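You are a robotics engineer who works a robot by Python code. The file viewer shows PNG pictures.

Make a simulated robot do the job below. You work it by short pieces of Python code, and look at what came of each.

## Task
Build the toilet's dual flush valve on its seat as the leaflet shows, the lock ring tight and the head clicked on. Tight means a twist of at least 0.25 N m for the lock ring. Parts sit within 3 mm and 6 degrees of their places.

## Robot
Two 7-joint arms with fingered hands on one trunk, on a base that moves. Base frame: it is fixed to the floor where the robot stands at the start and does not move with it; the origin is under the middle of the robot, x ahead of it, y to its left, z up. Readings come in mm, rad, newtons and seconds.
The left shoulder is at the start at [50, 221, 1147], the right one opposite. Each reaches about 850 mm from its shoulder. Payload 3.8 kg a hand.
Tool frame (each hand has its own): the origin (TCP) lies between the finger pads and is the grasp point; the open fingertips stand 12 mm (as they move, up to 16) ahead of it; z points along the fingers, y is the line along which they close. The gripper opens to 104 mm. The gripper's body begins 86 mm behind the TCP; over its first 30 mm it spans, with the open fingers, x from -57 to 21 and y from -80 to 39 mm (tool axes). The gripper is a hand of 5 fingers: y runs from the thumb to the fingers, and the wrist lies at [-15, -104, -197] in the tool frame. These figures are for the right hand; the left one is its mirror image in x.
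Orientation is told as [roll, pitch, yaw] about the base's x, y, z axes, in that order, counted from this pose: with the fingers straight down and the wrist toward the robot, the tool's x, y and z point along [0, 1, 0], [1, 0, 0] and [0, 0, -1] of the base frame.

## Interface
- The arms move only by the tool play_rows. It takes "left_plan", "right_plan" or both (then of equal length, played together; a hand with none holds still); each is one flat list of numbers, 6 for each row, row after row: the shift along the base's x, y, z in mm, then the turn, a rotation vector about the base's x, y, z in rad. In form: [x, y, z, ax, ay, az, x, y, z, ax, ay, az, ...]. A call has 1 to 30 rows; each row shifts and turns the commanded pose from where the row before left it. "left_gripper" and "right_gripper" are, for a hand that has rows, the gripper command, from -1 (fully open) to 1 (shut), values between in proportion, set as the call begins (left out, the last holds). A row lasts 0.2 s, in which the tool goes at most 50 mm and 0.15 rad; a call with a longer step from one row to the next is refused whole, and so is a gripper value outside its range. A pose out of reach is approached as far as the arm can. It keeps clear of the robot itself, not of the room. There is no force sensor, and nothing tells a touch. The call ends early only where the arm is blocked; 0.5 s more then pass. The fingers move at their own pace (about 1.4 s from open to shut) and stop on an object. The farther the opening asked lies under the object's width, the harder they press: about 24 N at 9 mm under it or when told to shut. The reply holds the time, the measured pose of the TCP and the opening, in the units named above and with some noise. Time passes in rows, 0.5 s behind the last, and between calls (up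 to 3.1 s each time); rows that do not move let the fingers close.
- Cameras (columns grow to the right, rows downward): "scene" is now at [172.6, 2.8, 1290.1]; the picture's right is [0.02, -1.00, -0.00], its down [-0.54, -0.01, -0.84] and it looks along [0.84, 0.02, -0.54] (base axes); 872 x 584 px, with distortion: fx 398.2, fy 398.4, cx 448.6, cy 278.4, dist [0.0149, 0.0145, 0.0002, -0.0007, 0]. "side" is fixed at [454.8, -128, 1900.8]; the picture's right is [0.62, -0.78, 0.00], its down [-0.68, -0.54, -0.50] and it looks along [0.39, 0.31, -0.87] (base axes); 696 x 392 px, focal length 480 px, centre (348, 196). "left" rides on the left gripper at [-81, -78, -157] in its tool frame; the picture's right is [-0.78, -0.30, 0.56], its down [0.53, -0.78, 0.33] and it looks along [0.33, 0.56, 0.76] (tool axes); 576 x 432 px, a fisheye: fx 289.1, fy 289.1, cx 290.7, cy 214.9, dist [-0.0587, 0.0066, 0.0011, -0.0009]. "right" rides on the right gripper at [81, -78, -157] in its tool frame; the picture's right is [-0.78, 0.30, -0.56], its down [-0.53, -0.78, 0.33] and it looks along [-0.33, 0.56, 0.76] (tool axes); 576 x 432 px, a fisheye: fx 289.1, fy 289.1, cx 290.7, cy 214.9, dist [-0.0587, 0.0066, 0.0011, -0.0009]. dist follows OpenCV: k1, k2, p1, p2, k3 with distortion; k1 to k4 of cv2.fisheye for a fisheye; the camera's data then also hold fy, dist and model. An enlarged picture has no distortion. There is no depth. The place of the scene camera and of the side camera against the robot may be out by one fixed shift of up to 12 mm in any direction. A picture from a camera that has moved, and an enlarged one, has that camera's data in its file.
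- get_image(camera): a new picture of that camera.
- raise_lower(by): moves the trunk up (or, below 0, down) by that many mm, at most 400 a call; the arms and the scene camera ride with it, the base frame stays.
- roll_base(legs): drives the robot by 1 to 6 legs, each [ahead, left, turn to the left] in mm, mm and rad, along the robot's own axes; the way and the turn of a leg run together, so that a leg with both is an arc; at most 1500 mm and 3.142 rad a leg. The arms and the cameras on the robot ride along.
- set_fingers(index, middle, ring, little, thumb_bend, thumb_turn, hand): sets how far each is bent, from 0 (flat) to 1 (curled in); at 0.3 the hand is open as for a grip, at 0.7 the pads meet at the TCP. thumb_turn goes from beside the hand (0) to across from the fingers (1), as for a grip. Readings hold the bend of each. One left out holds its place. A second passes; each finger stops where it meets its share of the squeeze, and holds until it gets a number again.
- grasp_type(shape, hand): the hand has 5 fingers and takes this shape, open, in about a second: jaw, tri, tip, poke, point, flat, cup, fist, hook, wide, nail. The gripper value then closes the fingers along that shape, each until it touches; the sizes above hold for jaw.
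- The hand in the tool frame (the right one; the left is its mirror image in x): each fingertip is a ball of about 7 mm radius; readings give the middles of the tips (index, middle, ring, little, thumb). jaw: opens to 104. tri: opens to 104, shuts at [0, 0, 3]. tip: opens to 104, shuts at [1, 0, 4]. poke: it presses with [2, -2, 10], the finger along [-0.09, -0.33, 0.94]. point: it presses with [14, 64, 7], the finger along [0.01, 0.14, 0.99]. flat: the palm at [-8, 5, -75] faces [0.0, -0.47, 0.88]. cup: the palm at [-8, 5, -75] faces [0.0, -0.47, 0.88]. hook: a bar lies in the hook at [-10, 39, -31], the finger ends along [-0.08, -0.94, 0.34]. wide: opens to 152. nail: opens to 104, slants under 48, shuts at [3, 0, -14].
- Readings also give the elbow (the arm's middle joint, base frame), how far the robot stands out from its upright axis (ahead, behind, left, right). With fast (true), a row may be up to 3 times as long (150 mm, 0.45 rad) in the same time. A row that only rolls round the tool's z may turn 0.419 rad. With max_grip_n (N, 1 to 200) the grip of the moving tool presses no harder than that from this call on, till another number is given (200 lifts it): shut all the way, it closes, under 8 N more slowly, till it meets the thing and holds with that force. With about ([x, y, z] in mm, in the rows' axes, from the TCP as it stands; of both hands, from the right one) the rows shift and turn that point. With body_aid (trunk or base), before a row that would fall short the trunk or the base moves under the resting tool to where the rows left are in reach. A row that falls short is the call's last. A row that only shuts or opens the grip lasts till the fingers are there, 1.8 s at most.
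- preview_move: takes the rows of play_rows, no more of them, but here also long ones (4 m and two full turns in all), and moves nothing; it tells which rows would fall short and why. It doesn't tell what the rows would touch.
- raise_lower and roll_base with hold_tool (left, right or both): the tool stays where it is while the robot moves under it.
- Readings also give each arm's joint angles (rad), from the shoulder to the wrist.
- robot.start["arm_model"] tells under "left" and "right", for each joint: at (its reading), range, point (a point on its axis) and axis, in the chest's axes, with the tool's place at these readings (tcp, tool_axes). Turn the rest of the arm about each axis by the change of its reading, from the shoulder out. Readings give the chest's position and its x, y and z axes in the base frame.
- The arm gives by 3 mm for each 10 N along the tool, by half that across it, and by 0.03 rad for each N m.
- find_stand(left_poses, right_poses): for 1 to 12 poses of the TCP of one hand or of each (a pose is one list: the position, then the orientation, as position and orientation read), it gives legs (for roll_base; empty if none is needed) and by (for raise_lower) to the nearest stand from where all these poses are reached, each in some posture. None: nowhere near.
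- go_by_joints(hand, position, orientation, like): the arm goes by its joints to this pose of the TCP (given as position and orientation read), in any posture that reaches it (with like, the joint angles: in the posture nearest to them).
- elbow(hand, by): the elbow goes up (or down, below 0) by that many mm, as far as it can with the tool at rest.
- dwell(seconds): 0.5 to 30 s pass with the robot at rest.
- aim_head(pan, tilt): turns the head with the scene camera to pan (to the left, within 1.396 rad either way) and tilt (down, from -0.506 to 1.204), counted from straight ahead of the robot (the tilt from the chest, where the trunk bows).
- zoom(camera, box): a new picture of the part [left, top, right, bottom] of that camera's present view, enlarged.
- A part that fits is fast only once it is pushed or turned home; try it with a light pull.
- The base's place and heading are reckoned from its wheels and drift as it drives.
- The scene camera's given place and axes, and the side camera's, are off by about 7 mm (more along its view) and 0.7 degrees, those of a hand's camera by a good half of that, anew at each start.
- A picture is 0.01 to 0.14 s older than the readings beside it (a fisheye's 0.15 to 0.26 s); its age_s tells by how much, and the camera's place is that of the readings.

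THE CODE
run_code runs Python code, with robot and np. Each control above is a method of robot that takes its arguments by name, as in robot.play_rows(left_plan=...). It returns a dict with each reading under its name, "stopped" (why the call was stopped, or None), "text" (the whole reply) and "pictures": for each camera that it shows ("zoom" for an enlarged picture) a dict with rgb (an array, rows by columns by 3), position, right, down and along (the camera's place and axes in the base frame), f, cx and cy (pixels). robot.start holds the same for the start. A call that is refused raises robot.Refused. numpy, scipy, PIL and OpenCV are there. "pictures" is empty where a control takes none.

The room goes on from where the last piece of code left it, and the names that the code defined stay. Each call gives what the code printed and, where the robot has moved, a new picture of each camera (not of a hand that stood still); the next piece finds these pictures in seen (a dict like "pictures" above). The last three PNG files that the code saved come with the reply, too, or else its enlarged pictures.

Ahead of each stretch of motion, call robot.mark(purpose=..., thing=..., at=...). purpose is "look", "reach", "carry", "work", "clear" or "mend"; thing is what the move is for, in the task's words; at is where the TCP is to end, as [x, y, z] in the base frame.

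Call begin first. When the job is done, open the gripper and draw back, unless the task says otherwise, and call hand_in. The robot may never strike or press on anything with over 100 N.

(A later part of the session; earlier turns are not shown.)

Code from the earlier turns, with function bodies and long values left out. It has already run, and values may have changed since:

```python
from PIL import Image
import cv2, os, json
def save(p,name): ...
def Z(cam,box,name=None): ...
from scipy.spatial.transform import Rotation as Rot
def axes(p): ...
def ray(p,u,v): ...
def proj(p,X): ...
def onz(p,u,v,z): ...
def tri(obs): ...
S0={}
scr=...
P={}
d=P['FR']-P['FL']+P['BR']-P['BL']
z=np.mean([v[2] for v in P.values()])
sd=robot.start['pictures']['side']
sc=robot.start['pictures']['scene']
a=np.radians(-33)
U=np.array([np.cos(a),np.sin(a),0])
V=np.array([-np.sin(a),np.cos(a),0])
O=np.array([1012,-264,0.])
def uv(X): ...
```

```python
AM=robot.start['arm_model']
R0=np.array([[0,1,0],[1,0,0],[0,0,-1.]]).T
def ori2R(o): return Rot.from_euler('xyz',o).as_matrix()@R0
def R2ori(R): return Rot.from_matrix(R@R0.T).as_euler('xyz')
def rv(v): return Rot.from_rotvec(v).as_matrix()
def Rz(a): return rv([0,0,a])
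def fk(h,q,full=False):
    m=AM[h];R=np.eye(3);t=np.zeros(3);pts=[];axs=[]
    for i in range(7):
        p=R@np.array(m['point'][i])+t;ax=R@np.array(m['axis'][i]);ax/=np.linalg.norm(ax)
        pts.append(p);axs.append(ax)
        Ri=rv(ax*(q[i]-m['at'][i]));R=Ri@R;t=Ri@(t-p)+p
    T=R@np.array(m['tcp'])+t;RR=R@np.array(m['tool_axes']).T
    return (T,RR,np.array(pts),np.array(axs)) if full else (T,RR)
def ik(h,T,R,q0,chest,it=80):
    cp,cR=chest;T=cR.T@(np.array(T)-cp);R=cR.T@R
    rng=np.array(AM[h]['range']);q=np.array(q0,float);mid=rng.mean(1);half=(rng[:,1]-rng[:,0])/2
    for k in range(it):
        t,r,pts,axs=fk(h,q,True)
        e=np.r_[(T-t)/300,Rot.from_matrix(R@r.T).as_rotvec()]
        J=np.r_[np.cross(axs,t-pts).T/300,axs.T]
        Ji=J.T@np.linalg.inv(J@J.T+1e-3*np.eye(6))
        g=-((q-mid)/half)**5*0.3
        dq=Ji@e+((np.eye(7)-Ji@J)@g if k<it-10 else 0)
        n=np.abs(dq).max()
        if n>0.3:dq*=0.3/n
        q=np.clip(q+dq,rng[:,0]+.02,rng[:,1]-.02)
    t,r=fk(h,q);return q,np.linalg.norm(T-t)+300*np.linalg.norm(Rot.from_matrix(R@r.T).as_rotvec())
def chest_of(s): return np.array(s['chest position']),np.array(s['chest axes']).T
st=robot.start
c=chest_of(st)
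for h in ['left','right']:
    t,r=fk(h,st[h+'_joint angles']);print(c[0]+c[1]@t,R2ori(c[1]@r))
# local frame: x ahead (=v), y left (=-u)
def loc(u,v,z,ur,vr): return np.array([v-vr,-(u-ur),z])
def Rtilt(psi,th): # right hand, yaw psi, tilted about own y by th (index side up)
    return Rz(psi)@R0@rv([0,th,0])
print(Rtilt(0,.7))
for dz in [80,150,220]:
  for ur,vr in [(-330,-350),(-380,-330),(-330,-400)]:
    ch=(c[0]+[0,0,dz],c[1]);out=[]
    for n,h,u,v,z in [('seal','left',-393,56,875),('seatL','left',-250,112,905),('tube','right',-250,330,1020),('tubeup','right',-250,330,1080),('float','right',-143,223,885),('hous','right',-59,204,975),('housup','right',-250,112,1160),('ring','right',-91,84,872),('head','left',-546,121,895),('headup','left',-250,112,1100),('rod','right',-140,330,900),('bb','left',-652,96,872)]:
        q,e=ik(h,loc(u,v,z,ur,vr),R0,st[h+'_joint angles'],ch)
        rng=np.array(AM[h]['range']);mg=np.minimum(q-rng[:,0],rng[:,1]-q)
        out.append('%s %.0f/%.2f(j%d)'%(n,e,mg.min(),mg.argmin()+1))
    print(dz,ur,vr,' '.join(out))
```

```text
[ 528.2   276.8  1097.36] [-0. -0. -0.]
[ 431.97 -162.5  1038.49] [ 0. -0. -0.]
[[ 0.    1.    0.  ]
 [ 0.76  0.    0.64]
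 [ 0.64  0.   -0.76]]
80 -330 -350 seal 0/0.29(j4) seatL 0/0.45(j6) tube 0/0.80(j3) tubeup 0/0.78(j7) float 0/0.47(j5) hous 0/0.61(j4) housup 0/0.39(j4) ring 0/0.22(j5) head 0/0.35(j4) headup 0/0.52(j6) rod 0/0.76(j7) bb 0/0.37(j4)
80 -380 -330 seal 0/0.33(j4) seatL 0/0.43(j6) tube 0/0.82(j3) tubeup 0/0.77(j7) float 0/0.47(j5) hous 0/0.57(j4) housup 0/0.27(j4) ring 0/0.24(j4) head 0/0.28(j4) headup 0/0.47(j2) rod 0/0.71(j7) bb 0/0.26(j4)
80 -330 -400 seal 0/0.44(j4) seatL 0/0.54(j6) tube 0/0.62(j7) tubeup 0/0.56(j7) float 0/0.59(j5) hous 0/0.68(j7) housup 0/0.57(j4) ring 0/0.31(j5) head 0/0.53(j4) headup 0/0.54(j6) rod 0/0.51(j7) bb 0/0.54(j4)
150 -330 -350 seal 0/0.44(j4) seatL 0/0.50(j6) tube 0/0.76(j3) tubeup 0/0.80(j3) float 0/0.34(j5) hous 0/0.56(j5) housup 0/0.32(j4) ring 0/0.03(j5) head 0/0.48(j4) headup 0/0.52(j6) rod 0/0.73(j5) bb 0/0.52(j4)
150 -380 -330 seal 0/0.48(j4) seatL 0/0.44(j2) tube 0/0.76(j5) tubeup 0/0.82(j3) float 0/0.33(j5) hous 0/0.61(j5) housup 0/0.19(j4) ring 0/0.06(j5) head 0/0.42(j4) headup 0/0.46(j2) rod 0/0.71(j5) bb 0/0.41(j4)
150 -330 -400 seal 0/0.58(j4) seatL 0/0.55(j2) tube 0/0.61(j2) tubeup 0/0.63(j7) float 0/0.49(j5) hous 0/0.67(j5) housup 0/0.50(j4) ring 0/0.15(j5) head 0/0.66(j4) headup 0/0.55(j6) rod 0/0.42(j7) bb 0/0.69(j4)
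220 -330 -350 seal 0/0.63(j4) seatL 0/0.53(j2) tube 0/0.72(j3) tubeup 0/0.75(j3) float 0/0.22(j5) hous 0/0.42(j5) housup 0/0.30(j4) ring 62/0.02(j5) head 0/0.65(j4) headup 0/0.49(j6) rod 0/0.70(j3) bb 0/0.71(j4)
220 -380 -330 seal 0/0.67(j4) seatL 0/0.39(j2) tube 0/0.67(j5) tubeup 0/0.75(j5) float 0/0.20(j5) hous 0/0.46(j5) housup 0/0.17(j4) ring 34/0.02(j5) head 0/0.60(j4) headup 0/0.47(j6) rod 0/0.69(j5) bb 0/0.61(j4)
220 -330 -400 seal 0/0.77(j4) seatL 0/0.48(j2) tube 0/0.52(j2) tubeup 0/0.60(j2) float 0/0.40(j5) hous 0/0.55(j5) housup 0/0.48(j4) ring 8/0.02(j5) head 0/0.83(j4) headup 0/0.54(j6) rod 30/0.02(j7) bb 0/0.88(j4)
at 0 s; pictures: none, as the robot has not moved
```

```python
p=Z('right',[0,280,200,432])
for u,v in [(350,510),(576,235)]: print(uv(onz(p,u,v,100)),uv(onz(p,u,v,0)))
for u,v in [(150,92),(255,76),(432,130),(457,168)]: print('wheel',onz(p,u,v,100))
def sweep(h,T,ch,q0,psis,th):
    out=[];q=q0;rng=np.array(AM[h]['range'])
    for ps in psis:
        R=Rz(np.radians(ps))@R0@rv([0,th if h=='right' else -th,0])
        q,e=ik(h,T,R,q,ch,it=50);mg=np.minimum(q-rng[:,0],rng[:,1]-q)
        el=ch[0]+ch[1]@fk(h,q,True)[2][3]
        out.append('%d:%.0f/%.2f(j%d)'%(ps,e,mg.min(),mg.argmin()+1))
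    return ' '.join(out)
for dz in [60,120]:
  for ur,vr in [(-330,-380),(-380,-380),(-280,-380),(-380,-340)]:
    ch=(c[0]+[0,0,dz],c[1]);T=loc(-250,112,895,ur,vr)
    print(dz,ur,vr)
    print('  R',sweep('right',T,ch,st['right_joint angles'],[0,20,40,60],.73),'|',sweep('right',T,ch,st['right_joint angles'],[0,-30,-60,-80,-100,-120,-140],.73))
    print('  ring',sweep('right',loc(-91,84,872,ur,vr),ch,st['right_joint angles'],[0,-30,-60],.73))
    print('  L',sweep('left',T,ch,st['left_joint angles'],[0,-20,-40,-60],.73),'|',sweep('left',T,ch,st['left_joint angles'],[0,30,60,80,100,120,140],.73))
```

```text
[-1050.2  -867.4   100. ] [-1086.62  -927.88     0.  ]
[-544.76 -871.58  100.  ] [-534.98 -932.45    0.  ]
wheel [141.84 302.14 100.  ]
wheel [210.75 191.3  100.  ]
wheel [ 211.45 -191.28  100.  ]
wheel [ 152.97 -296.09  100.  ]
60 -330 -380
  R 0:0/0.49(j4) 20:0/0.23(j7) 40:91/0.02(j7) 60:205/0.02(j7) | 0:0/0.49(j4) -30:98/0.02(j5) -60:0/0.23(j5) -80:0/0.28(j3) -100:0/0.27(j6) -120:0/0.17(j6) -140:0/0.06(j6)
  ring 0:0/0.19(j7) -30:0/0.21(j5) -60:178/0.02(j5)
  L 0:0/0.62(j4) -20:0/0.79(j4) -40:0/0.80(j2) -60:0/0.62(j2) | 0:0/0.62(j4) 30:0/0.53(j2) 60:0/0.23(j2) 80:0/0.05(j2) 100:73/0.02(j2) 120:191/0.02(j2) 140:294/0.02(j2)
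60 -380 -380
  R 0:0/0.50(j4) 20:0/0.05(j7) 40:121/0.02(j7) 60:230/0.02(j7) | 0:0/0.50(j4) -30:69/0.02(j5) -60:0/0.05(j5) -80:0/0.26(j3) -100:0/0.29(j3) -120:0/0.21(j6) -140:0/0.11(j6)
  ring 0:11/0.02(j7) -30:0/0.37(j4) -60:175/0.02(j5)
  L 0:0/0.70(j2) -20:0/0.78(j2) -40:0/0.70(j2) -60:0/0.50(j2) | 0:0/0.70(j2) 30:0/0.44(j2) 60:0/0.14(j2) 80:33/0.02(j2) 100:164/0.02(j2) 120:295/0.02(j2) 140:350/0.02(j2)
60 -280 -380
  R 0:0/0.37(j5) 20:0/0.47(j7) 40:61/0.02(j7) 60:184/0.02(j7) | 0:0/0.37(j5) -30:74/0.02(j5) -60:0/0.29(j3) -80:0/0.32(j3) -100:0/0.24(j6) -120:0/0.12(j6) -140:8/0.02(j6)
  ring 0:0/0.51(j4) -30:0/0.02(j5) -60:115/0.02(j5)
  L 0:0/0.55(j4) -20:0/0.73(j4) -40:0/0.90(j2) -60:0/0.71(j6) | 0:0/0.55(j4) 30:0/0.47(j4) 60:0/0.31(j2) 80:0/0.13(j2) 100:16/0.02(j2) 120:136/0.02(j2) 140:234/0.02(j2)
60 -380 -340
  R 0:0/0.37(j4) 20:0/0.10(j7) 40:104/0.02(j7) 60:200/0.02(j7) | 0:0/0.37(j4) -30:98/0.02(j5) -60:0/0.04(j5) -80:0/0.19(j3) -100:0/0.25(j3) -120:0/0.22(j6) -140:0/0.14(j6)
  ring 0:204/0.02(j7) -30:0/0.26(j4) -60:0/0.12(j4)
  L 0:0/0.59(j4) -20:0/0.72(j4) -40:0/0.77(j2) -60:0/0.61(j2) | 0:0/0.59(j4) 30:0/0.43(j2) 60:0/0.13(j2) 80:34/0.02(j2) 100:153/0.02(j2) 120:266/0.02(j2) 140:361/0.02(j2)
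120 -330 -380
  R 0:0/0.47(j5) 20:0/0.07(j7) 40:142/0.02(j7) 60:262/0.02(j7) | 0:0/0.47(j5) -30:167/0.02(j5) -60:0/0.14(j5) -80:0/0.26(j3) -100:0/0.27(j6) -120:0/0.17(j6) -140:0/0.07(j6)
  ring 0:0/0.02(j7) -30:0/0.19(j5) -60:250/0.02(j5)
  L 0:0/0.75(j4) -20:0/0.87(j2) -40:0/0.75(j2) -60:0/0.55(j2) | 0:0/0.75(j4) 30:0/0.52(j2) 60:0/0.26(j2) 80:0/0.07(j2) 100:80/0.02(j2) 120:250/0.02(j2) 140:287/0.02(j2)
120 -380 -380
  R 0:0/0.63(j4) 20:40/0.02(j7) 40:172/0.02(j7) 60:290/0.02(j7) | 0:0/0.63(j4) -30:91/0.02(j5) -60:13/0.02(j5) -80:0/0.23(j3) -100:0/0.29(j3) -120:0/0.21(j6) -140:0/0.12(j6)
  ring 0:65/0.02(j7) -30:0/0.36(j5) -60:167/0.02(j5)
  L 0:0/0.67(j2) -20:0/0.76(j2) -40:0/0.64(j2) -60:0/0.42(j2) | 0:0/0.67(j2) 30:0/0.43(j2) 60:0/0.16(j2) 80:33/0.02(j2) 100:216/0.02(j2) 120:1423/0.02(j4) 140:1389/0.02(j4)
120 -280 -380
  R 0:0/0.32(j5) 20:0/0.31(j7) 40:112/0.02(j7) 60:241/0.02(j7) | 0:0/0.32(j5) -30:145/0.02(j5) -60:0/0.24(j3) -80:0/0.30(j3) -100:0/0.24(j6) -120:0/0.12(j6) -140:4/0.02(j6)
  ring 0:0/0.65(j4) -30:0/0.03(j5) -60:356/0.02(j5)
  L 0:0/0.68(j4) -20:0/0.86(j4) -40:0/0.84(j2) -60:0/0.66(j2) | 0:0/0.68(j4) 30:0/0.60(j2) 60:0/0.34(j2) 80:0/0.16(j2) 100:11/0.02(j2) 120:113/0.02(j2) 140:268/0.02(j2)
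120 -380 -340
  R 0:0/0.50(j4) 20:25/0.02(j7) 40:153/0.02(j7) 60:253/0.02(j7) | 0:0/0.50(j4) -30:86/0.02(j5) -60:331/0.02(j5) -80:0/0.17(j3) -100:0/0.24(j3) -120:0/0.21(j6) -140:0/0.14(j6)
  ring 0:5/0.02(j5) -30:125/0.02(j7) -60:42/0.02(j7)
  L 0:0/0.70(j2) -20:0/0.80(j2) -40:0/0.74(j2) -60:0/0.55(j2) | 0:0/0.70(j2) 30:0/0.44(j2) 60:0/0.16(j2) 80:26/0.02(j2) 100:169/0.02(j2) 120:320/0.02(j2) 140:402/0.02(j2)
at 0 s; pictures: 032_zoom.png
```

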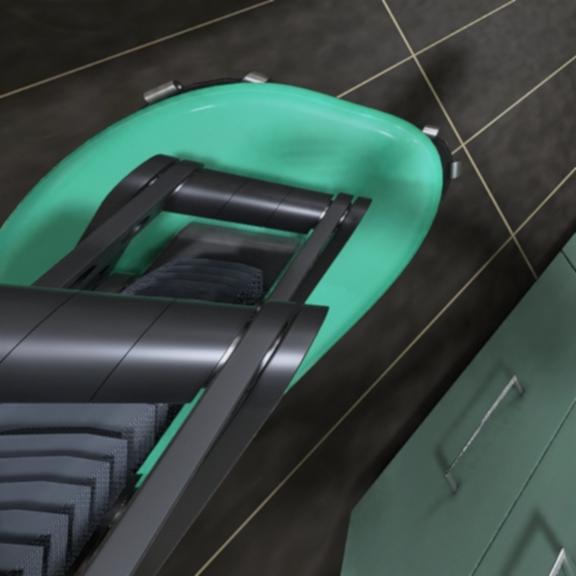

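```python
qRf=np.array(st['right_joint angles'])+[0,0,0,0,np.pi,0,np.pi];qRf[5]*=-1
print(qRf,fk('right',qRf)[0],fk('right',st['right_joint angles'])[0])
for dz in [60,120]:
  for ur,vr in [(-330,-380),(-380,-380),(-330,-420),(-380,-340)]:
    ch=(c[0]+[0,0,dz],c[1]);T=loc(-250,112,895,ur,vr)
    print(dz,ur,vr)
    print('  R',sweep('right',T,ch,qRf,[0,20,40,60],.73),'|',sweep('right',T,ch,qRf,[0,-30,-60,-80,-100,-120,-140],.73))
    print('  ring',sweep('right',loc(-91,84,872,ur,vr),ch,qRf,[0,-30,-60],.73),'up',sweep('right',loc(-250,112,1050,ur,vr),ch,qRf,[30,0,-30,-60],.73))
    out=[]
    for n,h,u,v,z in [('tube','right',-250,330,1020),('tubeup','right',-250,330,1080),('float','right',-143,223,885),('hous','right',-59,204,975),('housup','right',-250,112,1160),('rod','right',-140,330,900),('rodup','right',-250,112,1100)]:
        q,e=ik(h,loc(u,v,z,ur,vr),R0,qRf,ch)
        rng=np.array(AM[h]['range']);mg=np.minimum(q-rng[:,0],rng[:,1]-q)
        out.append('%s %.0f/%.2f(j%d)'%(n,e,mg.min(),mg.argmin()+1))
    print('  ',' '.join(out))
```

```text
[ 1.23  0.97 -0.75  2.36  1.03 -1.8   1.07] [ 432.57 -163.32  -54.28] [ 432.66 -163.3   -54.31]
60 -330 -380
  R 0:0/0.49(j4) 20:0/0.71(j4) 40:0/0.89(j6) 60:0/0.60(j6) | 0:0/0.49(j4) -30:0/0.32(j4) -60:0/0.39(j4) -80:0/0.28(j2) -100:0/0.12(j2) -120:25/0.02(j2) -140:146/0.02(j2)
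  ring 0:0/0.58(j4) -30:0/0.30(j4) -60:0/0.22(j4) up 30:0/0.68(j4) 0:0/0.32(j4) -30:0/0.14(j4) -60:0/0.21(j6)
   tube 0/0.70(j2) tubeup 0/0.69(j2) float 0/0.86(j6) hous 0/0.73(j4) housup 0/0.49(j6) rod 0/0.87(j2) rodup 0/0.45(j4)
60 -380 -380
  R 0:0/0.50(j4) 20:0/0.73(j4) 40:0/0.80(j6) 60:0/0.54(j6) | 0:0/0.50(j4) -30:0/0.30(j4) -60:0/0.32(j4) -80:0/0.35(j2) -100:0/0.18(j2) -120:0/0.04(j2) -140:99/0.02(j2)
  ring 0:0/0.67(j4) -30:0/0.35(j5) -60:142/0.02(j5) up 30:0/0.71(j4) 0:0/0.34(j4) -30:0/0.11(j4) -60:0/0.12(j6)
   tube 0/0.78(j6) tubeup 0/0.72(j6) float 0/0.87(j4) hous 0/0.77(j4) housup 0/0.47(j4) rod 0/0.95(j2) rodup 0/0.40(j4)
60 -330 -420
  R 0:0/0.64(j4) 20:0/0.88(j4) 40:0/0.82(j6) 60:0/0.54(j6) | 0:0/0.64(j4) -30:0/0.45(j4) -60:0/0.47(j2) -80:0/0.29(j2) -100:0/0.13(j2) -120:14/0.02(j2) -140:121/0.02(j2)
  ring 0:0/0.71(j4) -30:0/0.43(j4) -60:0/0.34(j4) up 30:0/0.82(j6) 0:0/0.48(j4) -30:0/0.28(j4) -60:0/0.18(j6)
   tube 0/0.50(j2) tubeup 0/0.47(j2) float 0/0.90(j6) hous 0/0.84(j6) housup 0/0.52(j6) rod 0/0.63(j4) rodup 0/0.56(j6)
60 -380 -340
  R 0:0/0.37(j4) 20:0/0.58(j4) 40:0/0.83(j4) 60:0/0.59(j6) | 0:0/0.37(j4) -30:0/0.17(j4) -60:0/0.20(j4) -80:0/0.35(j4) -100:0/0.18(j2) -120:0/0.03(j2) -140:109/0.02(j2)
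  ring 0:0/0.22(j5) -30:0/0.26(j4) -60:63/0.02(j5) up 30:0/0.54(j4) 0:0/0.19(j4) -30:40/0.02(j4) -60:10/0.02(j4)
   tube 0/0.74(j6) tubeup 0/0.69(j6) float 0/0.69(j4) hous 0/0.60(j4) housup 0/0.33(j4) rod 0/0.95(j6) rodup 0/0.25(j4)
120 -330 -380
  R 0:0/0.62(j4) 20:0/0.83(j4) 40:0/0.92(j6) 60:0/0.62(j6) | 0:0/0.62(j4) -30:0/0.46(j4) -60:0/0.49(j2) -80:0/0.32(j2) -100:0/0.15(j2) -120:2/0.02(j2) -140:91/0.02(j2)
  ring 0:0/0.72(j4) -30:0/0.46(j4) -60:0/0.38(j4) up 30:0/0.71(j4) 0:0/0.36(j4) -30:0/0.18(j4) -60:0/0.26(j4)
   tube 0/0.68(j2) tubeup 0/0.70(j2) float 0/0.96(j6) hous 0/0.77(j4) housup 0/0.45(j4) rod 0/0.81(j2) rodup 0/0.41(j4)
120 -380 -380
  R 0:0/0.63(j4) 20:0/0.86(j4) 40:0/0.83(j6) 60:0/0.55(j6) | 0:0/0.63(j4) -30:0/0.43(j4) -60:0/0.46(j4) -80:0/0.38(j2) -100:0/0.22(j2) -120:0/0.07(j2) -140:48/0.02(j2)
  ring 0:0/0.82(j4) -30:0/0.52(j4) -60:0/0.39(j4) up 30:0/0.74(j4) 0:0/0.37(j4) -30:0/0.15(j4) -60:0/0.17(j4)
   tube 0/0.80(j2) tubeup 0/0.78(j6) float 0/0.97(j4) hous 0/0.81(j4) housup 0/0.40(j4) rod 0/0.88(j2) rodup 0/0.36(j4)
120 -330 -420
  R 0:0/0.77(j4) 20:0/1.01(j4) 40:0/0.85(j6) 60:0/0.55(j6) | 0:0/0.77(j4) -30:0/0.59(j4) -60:0/0.49(j2) -80:0/0.32(j2) -100:0/0.16(j2) -120:2/0.02(j2) -140:99/0.02(j2)
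  ring 0:0/0.86(j4) -30:0/0.57(j4) -60:0/0.49(j4) up 30:0/0.89(j6) 0:0/0.51(j4) -30:0/0.32(j4) -60:0/0.39(j4)
   tube 0/0.48(j2) tubeup 0/0.50(j2) float 0/1.00(j6) hous 0/0.93(j6) housup 0/0.56(j6) rod 0/0.37(j4) rodup 0/0.56(j4)
120 -380 -340
  R 0:0/0.50(j4) 20:0/0.71(j4) 40:0/0.91(j6) 60:0/0.61(j6) | 0:0/0.50(j4) -30:0/0.32(j4) -60:0/0.35(j4) -80:0/0.39(j2) -100:0/0.22(j2) -120:0/0.07(j2) -140:60/0.02(j2)
  ring 0:0/0.70(j4) -30:0/0.42(j4) -60:0/0.29(j4) up 30:0/0.57(j4) 0:0/0.23(j4) -30:6/0.02(j4) -60:0/0.05(j4)
   tube 0/0.79(j6) tubeup 0/0.74(j6) float 0/0.79(j4) hous 0/0.64(j4) housup 0/0.25(j4) rod 0/1.03(j2) rodup 0/0.21(j4)
at 0 s; pictures: none, as the robot has not moved
```

```python
def show(r,keys=None):
    for k in ['stopped','clock','left_position','left_orientation','left_opening','right_position','right_orientation','right_opening','robot x, y, heading','chest position']:
        if k in r: print(k,r[k],end=' | ')
    print()
robot.mark(purpose='reach',thing='flush valve parts',at=[550,-240,1130])
r=robot.raise_lower(by=110);show(r);print(r['chest axes'],r['stands out'])
try:
    r=robot.go_by_joints(hand='right',position=[550,-240,1130],orientation=[0,0,0],like=[1.25,0.8,-0.55,1.8,1.0,-1.6,0.6]);print(r['text'])
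except robot.Refused as e: print('refused',e)
```

```text
stopped None | clock 1.9 | left_position [528.8, 276.6, 1205.1] | left_orientation [-0.002, 0.005, 0.0] | left_opening 103.6 | right_position [432.3, -163.9, 1146.3] | right_orientation [-0.002, 0.005, -0.002] | right_opening 103.7 | robot x, y, heading [-0.7, 1.7, 0.001] | chest position [-18.8, 0.9, 1264.1] | 
[[0.9992, 0.0, -0.0403], [0.0, 1.0, -0.0001], [0.0403, 0.0001, 0.9992]] [604.0, 316.0, 499.0, 526.0]
clock: 7.2
left_position: [528.4, 275.4, 1205.7]
left_orientation: [-0.002, 0.003, 0.0]
left_opening: 103.6
left_shape: jaw
left_bend: [0.3, 0.3, 0.3, 0.3, 0.3, 0.97]
left_fingertips: [[-5.3, 58.3, 2.7], [11.1, 58.6, 3.7], [28.4, 59.2, -0.2], [43.6, 57.1, -19.1], [0.2, -58.5, 2.2]]
left_joint angles: [1.086, 0.787, -0.424, 1.803, 0.892, -1.806, 0.476]
left_elbow: [219.6, 421.9, 1176.9]
right_position: [550.5, -240.2, 1129.3]
right_orientation: [-0.002, -0.002, -0.001]
right_opening: 103.8
right_shape: jaw
right_bend: [0.3, 0.3, 0.3, 0.3, 0.3, 0.97]
right_fingertips: [[6.2, 57.8, 3.1], [-11.4, 59.1, 3.8], [-27.8, 59.9, -0.6], [-42.6, 57.2, -18.9], [-0.2, -59.1, 2.5]]
right_joint angles: [1.11, 0.883, -0.747, 1.813, 0.92, -1.538, 0.649]
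right_elbow: [206.9, -433.4, 1183.7]
trunk travel left (down, up): [-335.0, 121.0]
robot x, y, heading: [-0.7, 1.7, 0.001]
stands out: [626.0, 316.0, 499.0, 514.0]
chest position: [-18.0, -0.3, 1264.1]
chest axes: [[0.9991, 0.0, -0.0413], [0.0, 1.0, 0.0], [0.0413, 0.0, 0.9991]]
head pan, tilt: [0.024, 0.435]
at 7 s; pictures: scene, right, left, side
```

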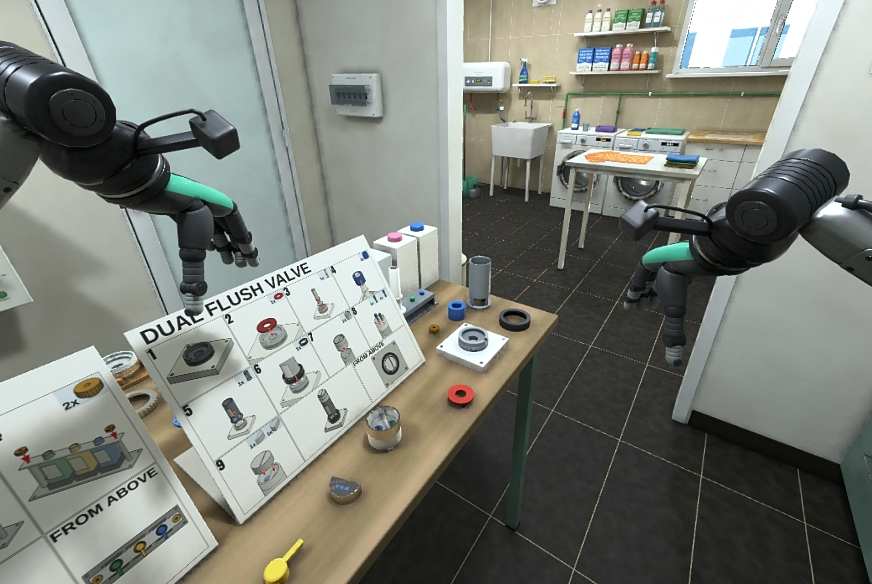

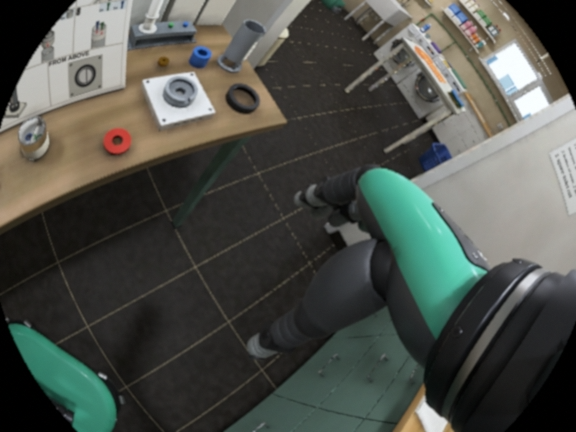

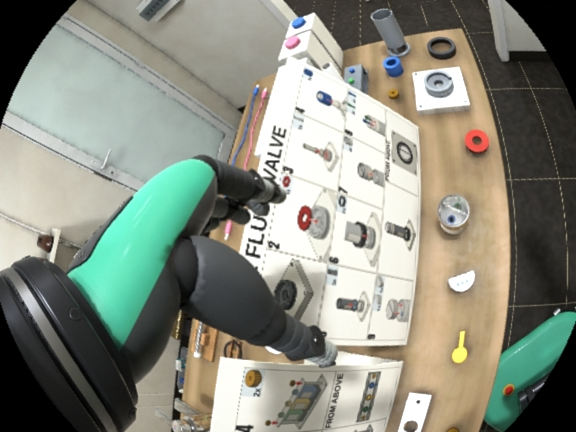

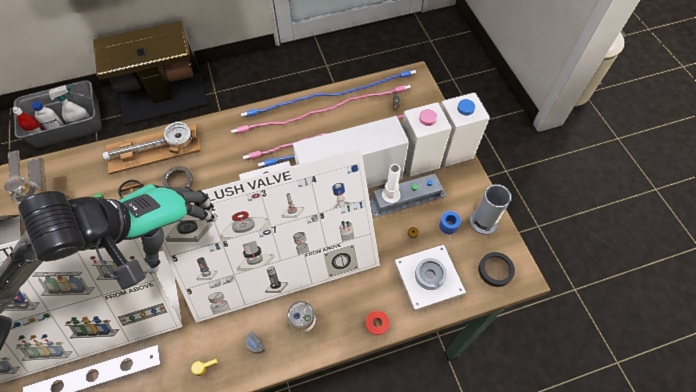

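```python
SD={}
for n,(u,v) in dict(seat=(430,277),seal=(377,322),head=(301,316),bb=(256,343),ring=(496,269),hous=(490,208),flt=(450,223),tube=(393,185),rods=(424,188),gb=(397,101)).items():
    SD[n]=Z('side',[u-58,v-33,u+58,v+33])
def leg_to(r,xy,hd):
    x,y,h=r['robot x, y, heading'];d=Rz(-h)[:2,:2]@(np.array(xy[:2])-[x,y]);t=hd-h
    if abs(t)<1e-3: return [d[0],d[1],t]
    v=Rz(-t/2)[:2,:2]@d*(t/2)/np.sin(t/2);return [float(v[0]),float(v[1]),float(t)]
goal=O+U*(-350)+V*(-370);HD=np.radians(57.15)
L=leg_to(r,goal,HD);print(goal,L)
robot.mark(purpose='reach',thing='seal',at=[720,-5,875])
r=robot.roll_base(legs=[[x*0.4 for x in L]]);show(r)
t=L[2]*.4;print('arc expects',Rz(t/2)[:2,:2]@np.array(L[:2])*.4*np.sin(t/2)/(t/2),'straight',np.array(L[:2])*.4)
```

```text
[ 516.95 -383.68    0.  ] [281.4704338611002, -611.1446730093131, 0.9964556675147593]
stopped None | clock 9.5 | left_position [537.2, 247.9, 1204.6] | left_orientation [-0.001, 0.001, 0.399] | left_opening 103.6 | right_position [756.3, -219.4, 1129.9] | right_orientation [-0.001, -0.003, 0.4] | right_opening 103.8 | robot x, y, heading [154.1, -207.2, 0.397] | chest position [140.8, -217.4, 1262.9] | 
arc expects [ 157.71 -215.89] straight [ 112.59 -244.46]
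at 10 s; pictures: scene, right, left, side, 043_zoom.png, 044_zoom.png, 045_zoom.png
```

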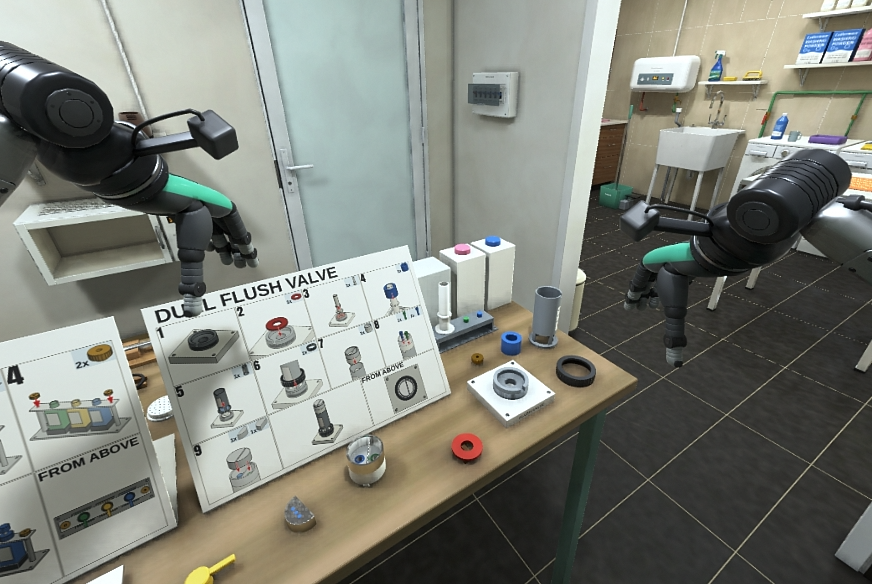

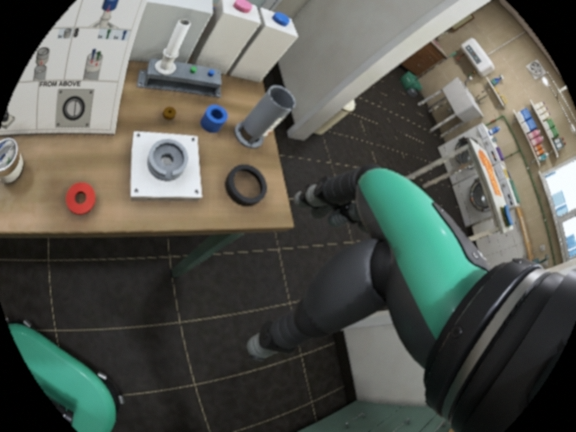

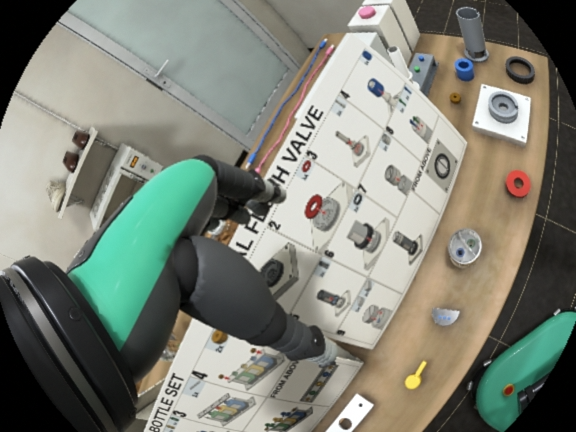

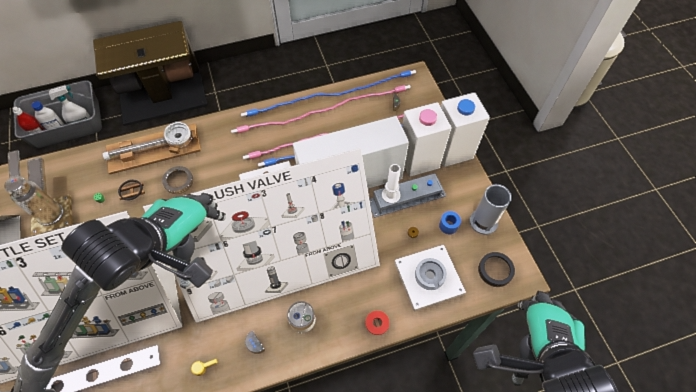

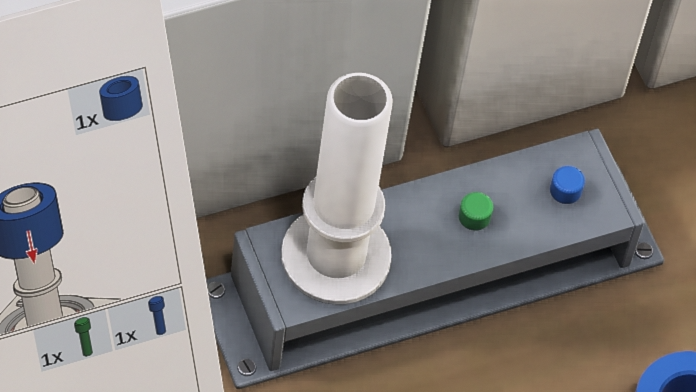

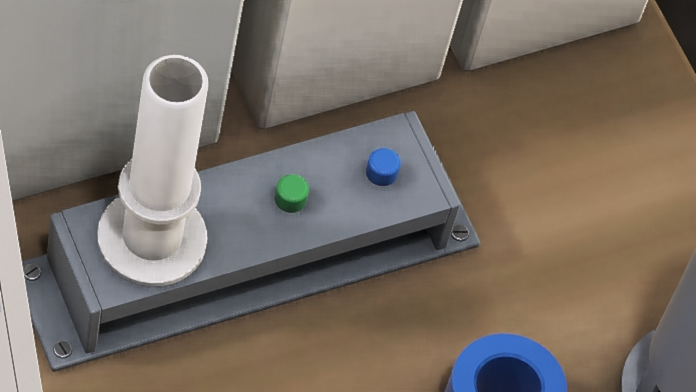

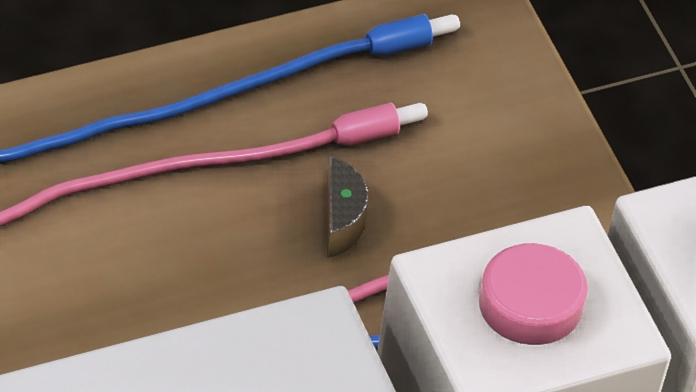

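```python
Z('scene',[490,275,610,400],'a.png')
r=robot.roll_base(legs=[leg_to(r,goal,HD)]);show(r)
r=robot.aim_head(pan=-0.12,tilt=0.80);show(r)
```

```text
stopped None | clock 12.3 | left_position [575.5, 201.3, 1204.7] | left_orientation [-0.002, 0.0, 0.988] | left_opening 103.6 | right_position [1020.6, -64.6, 1131.9] | right_orientation [-0.005, -0.003, 0.99] | right_opening 103.8 | robot x, y, heading [519.2, -395.4, 0.99] | chest position [506.5, -406.5, 1262.7] | 
stopped None | clock 13.5 | left_position [579.3, 201.7, 1206.1] | left_orientation [0.0, 0.001, 0.986] | left_opening 103.6 | right_position [1020.6, -65.1, 1130.8] | right_orientation [-0.002, -0.003, 0.99] | right_opening 103.8 | robot x, y, heading [519.1, -395.5, 0.988] | chest position [508.8, -407.7, 1262.3] |
at 14 s; pictures: scene, right, left, side, a.png
```

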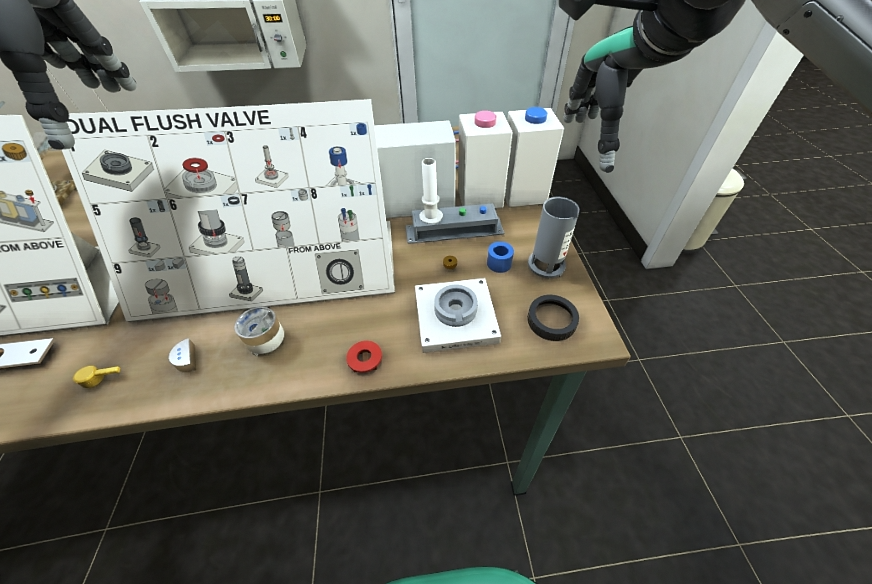

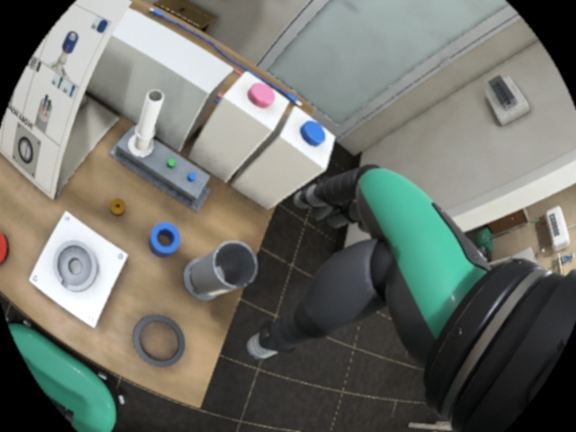

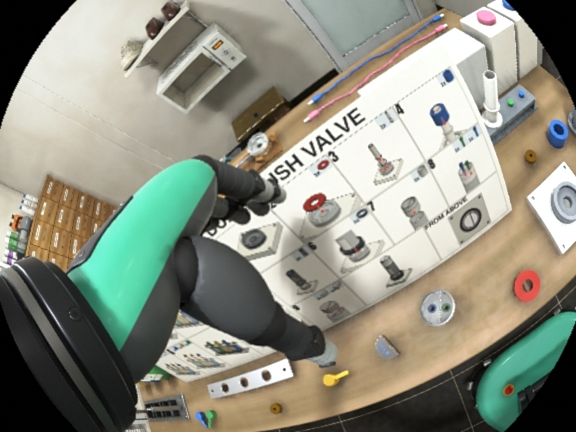

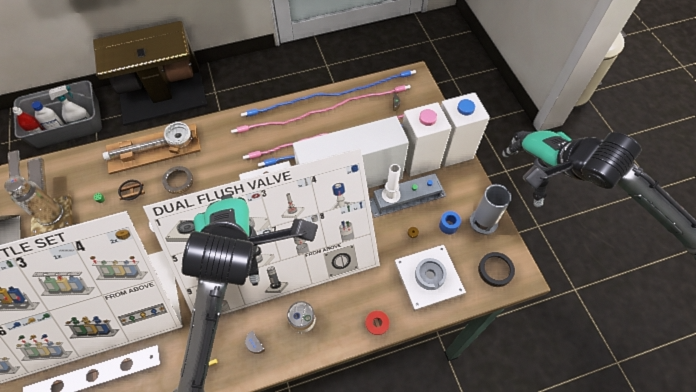

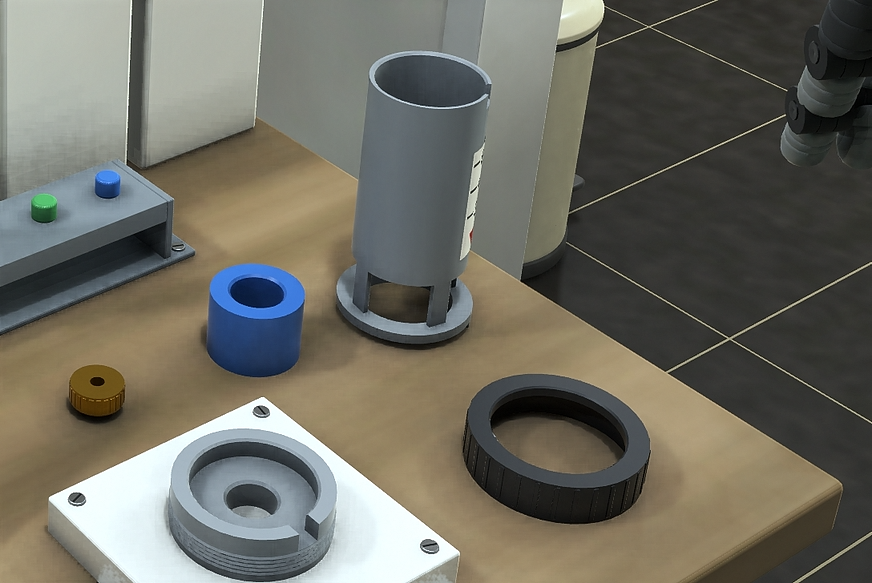

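```python
for i in range(5):
    g=robot.get_image(camera='right')
    if i==0: print(g.keys(),g['text'])
    p=g['pictures']['right'];print(p['position'],p['along'],g.get('right_position'))
def ZA(cam,X,half=None,name=None):
    base=robot.get_image(camera=cam)['pictures'][cam]
    u,v=proj(base,X)[0];H,W=base['rgb'].shape[:2]
    if half is None: half={'scene':73,'side':58}.get(cam,48)
    hw=half;hh=half*H/W if cam in('scene','side') else half
    u=np.clip(u,hw,W-hw);v=np.clip(v,hh,H-hh)
    p=Z(cam,[int(round(u-hw)),int(round(v-hh)),int(round(u+hw)),int(round(v+hh))],name);p['cam']=cam
    return p
S1={}
S1['sc']=ZA('scene',[862,-33,880],name='a.png')
S1['R']=ZA('right',[862,-33,880],half=60,name='b.png')
S1['L']=ZA('left',[862,-33,880],half=48,name='c.png')
for k,p in S1.items(): print({a:b for a,b in p.items() if a!='rgb'})
```

```text
dict_keys(['stopped', 'text', 'taken', 'pictures']) taken
[ 910.7  -85.5 1286.3] [ 0.59  0.28 -0.76] None
[ 910.7  -85.5 1286.3] [ 0.59  0.28 -0.76] None
[ 910.7  -85.5 1286.3] [ 0.59  0.28 -0.76] None
[ 910.7  -85.5 1286.3] [ 0.59  0.28 -0.76] None
[ 910.7  -85.5 1286.3] [ 0.59  0.28 -0.76] None
{'position': array([ 588.6, -305.4, 1379.2]), 'right': array([ 0.76, -0.65,  0.01]), 'down': array([-0.48, -0.57, -0.67]), 'along': array([ 0.43,  0.51, -0.74]), 'f': 2373.0, 'cx': 320.2, 'cy': 115.4, 'age_s': 0.076, 'cam': 'scene'}
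{'position': array([ 910.7,  -85.5, 1286.3]), 'right': array([ 0.81, -0.18,  0.56]), 'down': array([ 0.02, -0.94, -0.33]), 'along': array([ 0.59,  0.28, -0.76]), 'f': 506.0, 'cx': 862.3, 'cy': 83.1, 'age_s': 0.233, 'cam': 'right'}
{'position': array([ 603.6,   91.5, 1363. ]), 'right': array([ 0.48, -0.68, -0.55]), 'down': array([-0.87, -0.35, -0.33]), 'along': array([ 0.03,  0.65, -0.76]), 'f': 576.3, 'cx': -458.7, 'cy': 336.2, 'age_s': 0.25, 'cam': 'left'}
at 14 s; pictures: a.png, b.png, c.png
```

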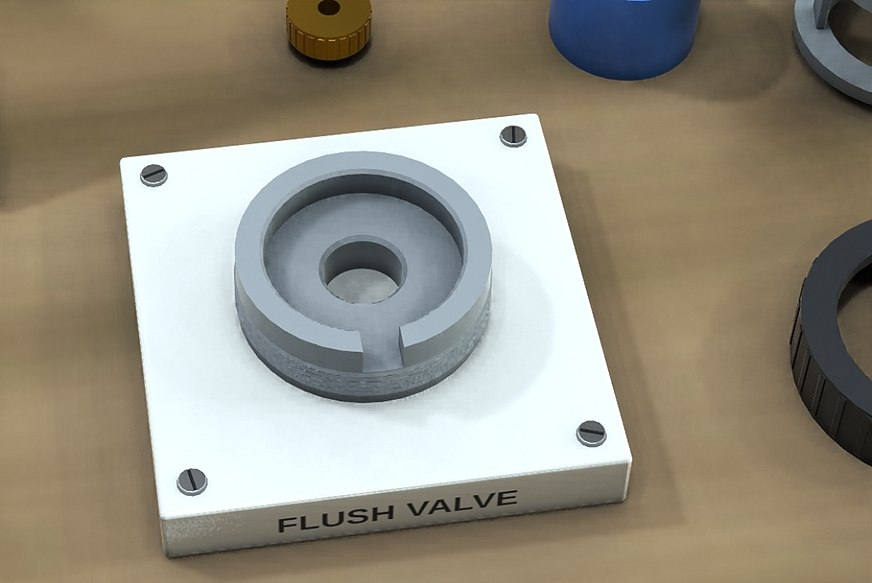

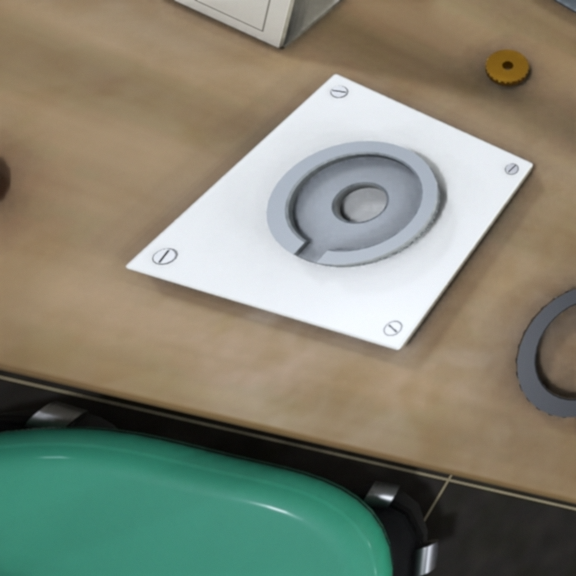

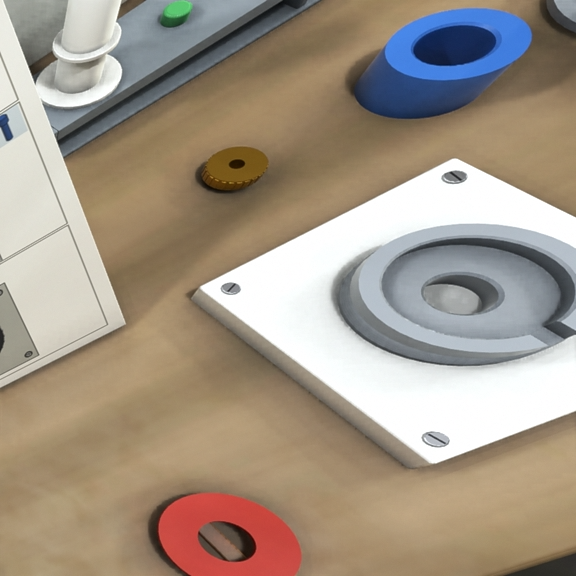

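```python
def virt(p,X,half=40,size=600,up=None):
    o=np.array(p['position'],float);a=np.array(X,float)-o;D=np.linalg.norm(a);a/=D
    if up is None: up=np.array([0,0,1.])+0.3*np.array([np.cos(HD),np.sin(HD),0])
    rr=np.cross(a,up);rr/=np.linalg.norm(rr);dd=np.cross(a,rr);f=size/2*D/half
    q=dict(position=o,right=rr,down=dd,along=a,f=f,cx=size/2,cy=size/2,cam=p.get('cam'))
    uu,vv=np.meshgrid(np.arange(size),np.arange(size))
    Xs=o+(np.c_[(uu.ravel()-size/2)/f,(vv.ravel()-size/2)/f,np.ones(size*size)]@axes(q))*D
    m=proj(p,Xs).astype(np.float32).reshape(size,size,2)
    q['rgb']=cv2.remap(np.asarray(p['rgb']).astype(np.uint8),m[...,0],m[...,1],cv2.INTER_CUBIC)
    return q
def circ(c,r,n=(0,0,1),N=90,a0=0,a1=2*np.pi):
    n=np.array(n,float);n/=np.linalg.norm(n);e=np.array([1.,0,0]) if abs(n[0])<.9 else np.array([0,1.,0])
    e=e-n*(e@n);e/=np.linalg.norm(e);g=np.cross(n,e);t=np.linspace(a0,a1,N,endpoint=False)
    return np.array(c,float)+r*(np.outer(np.cos(t),e)+np.outer(np.sin(t),g))
def draw(p,sets,name=None,cols=None):
    im=np.ascontiguousarray(np.asarray(p['rgb']).astype(np.uint8)).copy()
    cols=cols or [(255,0,255),(0,255,0),(255,255,0),(0,255,255),(255,128,0)]
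    for i,s in enumerate(sets):
        for u,v in proj(p,s):
            if np.isfinite(u) and abs(u)<1e4 and abs(v)<1e4: cv2.circle(im,(int(round(u*16)),int(round(v*16))),16,cols[i%len(cols)],-1,cv2.LINE_AA,4)
    if name: Image.fromarray(im).save(name)
    return im
def mosaic(ims,name,nc=None):
    nc=nc or len(ims);H=max(i.shape[0] for i in ims);W=max(i.shape[1] for i in ims);nr=-(-len(ims)//nc)
    o=np.zeros((H*nr,W*nc,3),np.uint8)
    for k,i in enumerate(ims): o[k//nc*H:k//nc*H+i.shape[0],k%nc*W:k%nc*W+i.shape[1]]=i
    Image.fromarray(o).save(name)
def tool(r,h): return np.array(r[h+'_position'],float),ori2R(r[h+'_orientation'])
def ball(p,X,rad): return circ(X,rad,np.array(X)-p['position'],N=40)
FT={}
for h,nm in [('right','a.png'),('left','b.png')]:
    T,R=tool(r,h);tips=np.array(r[h+'_fingertips'])@R.T+T;ims=[]
    p=seen[h];print(h,R.T@(p['position']-T),axes(p)@R)
    for i in (0,4):
        z=ZA(h,tips[i]);FT[h,i]=z;q=virt(z,tips[i],25,500)
        ims.append(draw(q,[np.vstack([ball(q,t,7) for t in tips]),tips]))
    mosaic(ims,nm)
```

```text
right [  80.37  -76.89 -155.89] [[-0.78  0.3  -0.56]
 [-0.53 -0.78  0.33]
 [-0.33  0.55  0.76]]
left [ -81.1   -78.63 -156.82] [[-0.78 -0.3   0.55]
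 [ 0.53 -0.78  0.33]
 [ 0.33  0.55  0.76]]
at 14 s; pictures: a.png, b.png
```

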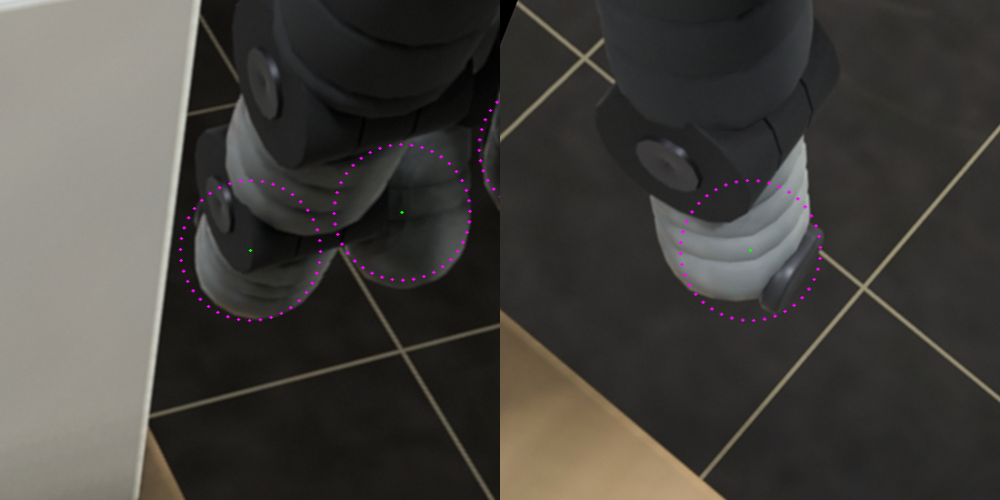

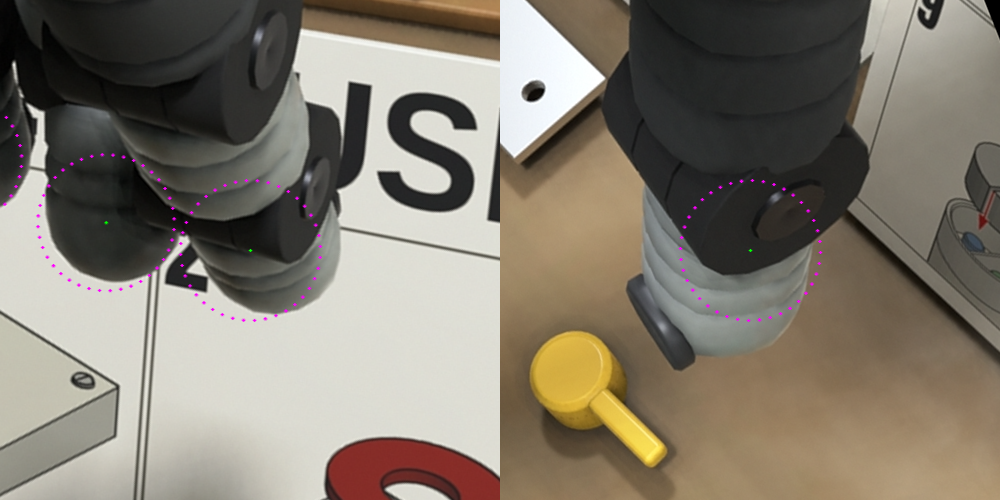

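```python
def W(u,v,z): return O+U*u+V*v+np.array([0,0,z])
S1['sc_rack']=ZA('scene',W(-190,320,900),name='a.png')
S1['R_rack']=ZA('right',W(-190,320,900),half=60,name='b.png')
S1['L_rack']=ZA('left',W(-190,320,900),half=48,name='c.png')
```

```text
at 14 s; pictures: a.png, b.png, c.png
```

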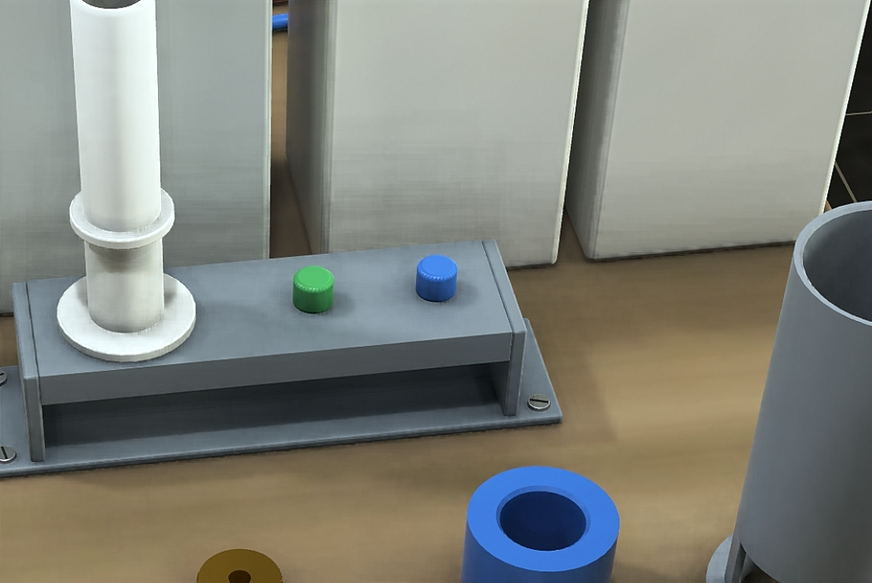

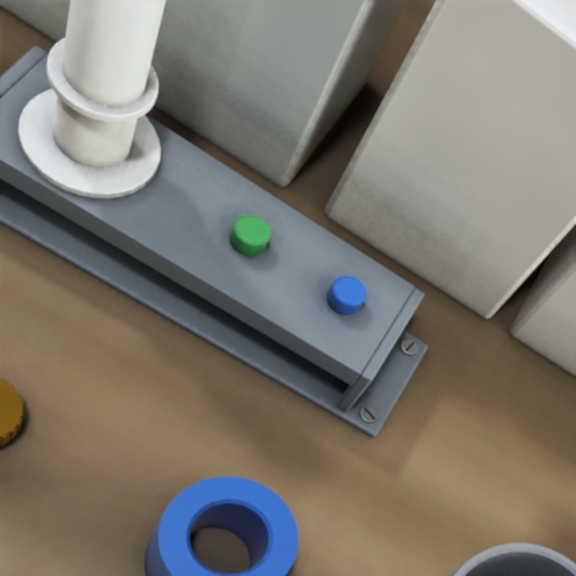

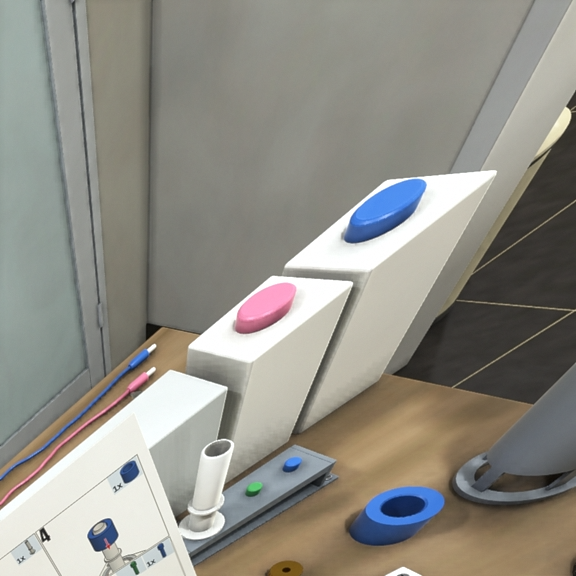

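```python
S1['sc_head']=ZA('scene',W(-600,105,880),name='a.png')
S1['L_head']=ZA('left',W(-600,105,880),half=52,name='b.png')
mosaic([SD['head']['rgb'],SD['bb']['rgb'],SD['seat']['rgb'],SD['seal']['rgb']],'c.png',2)
```

```text
at 14 s; pictures: a.png, b.png, c.png
```

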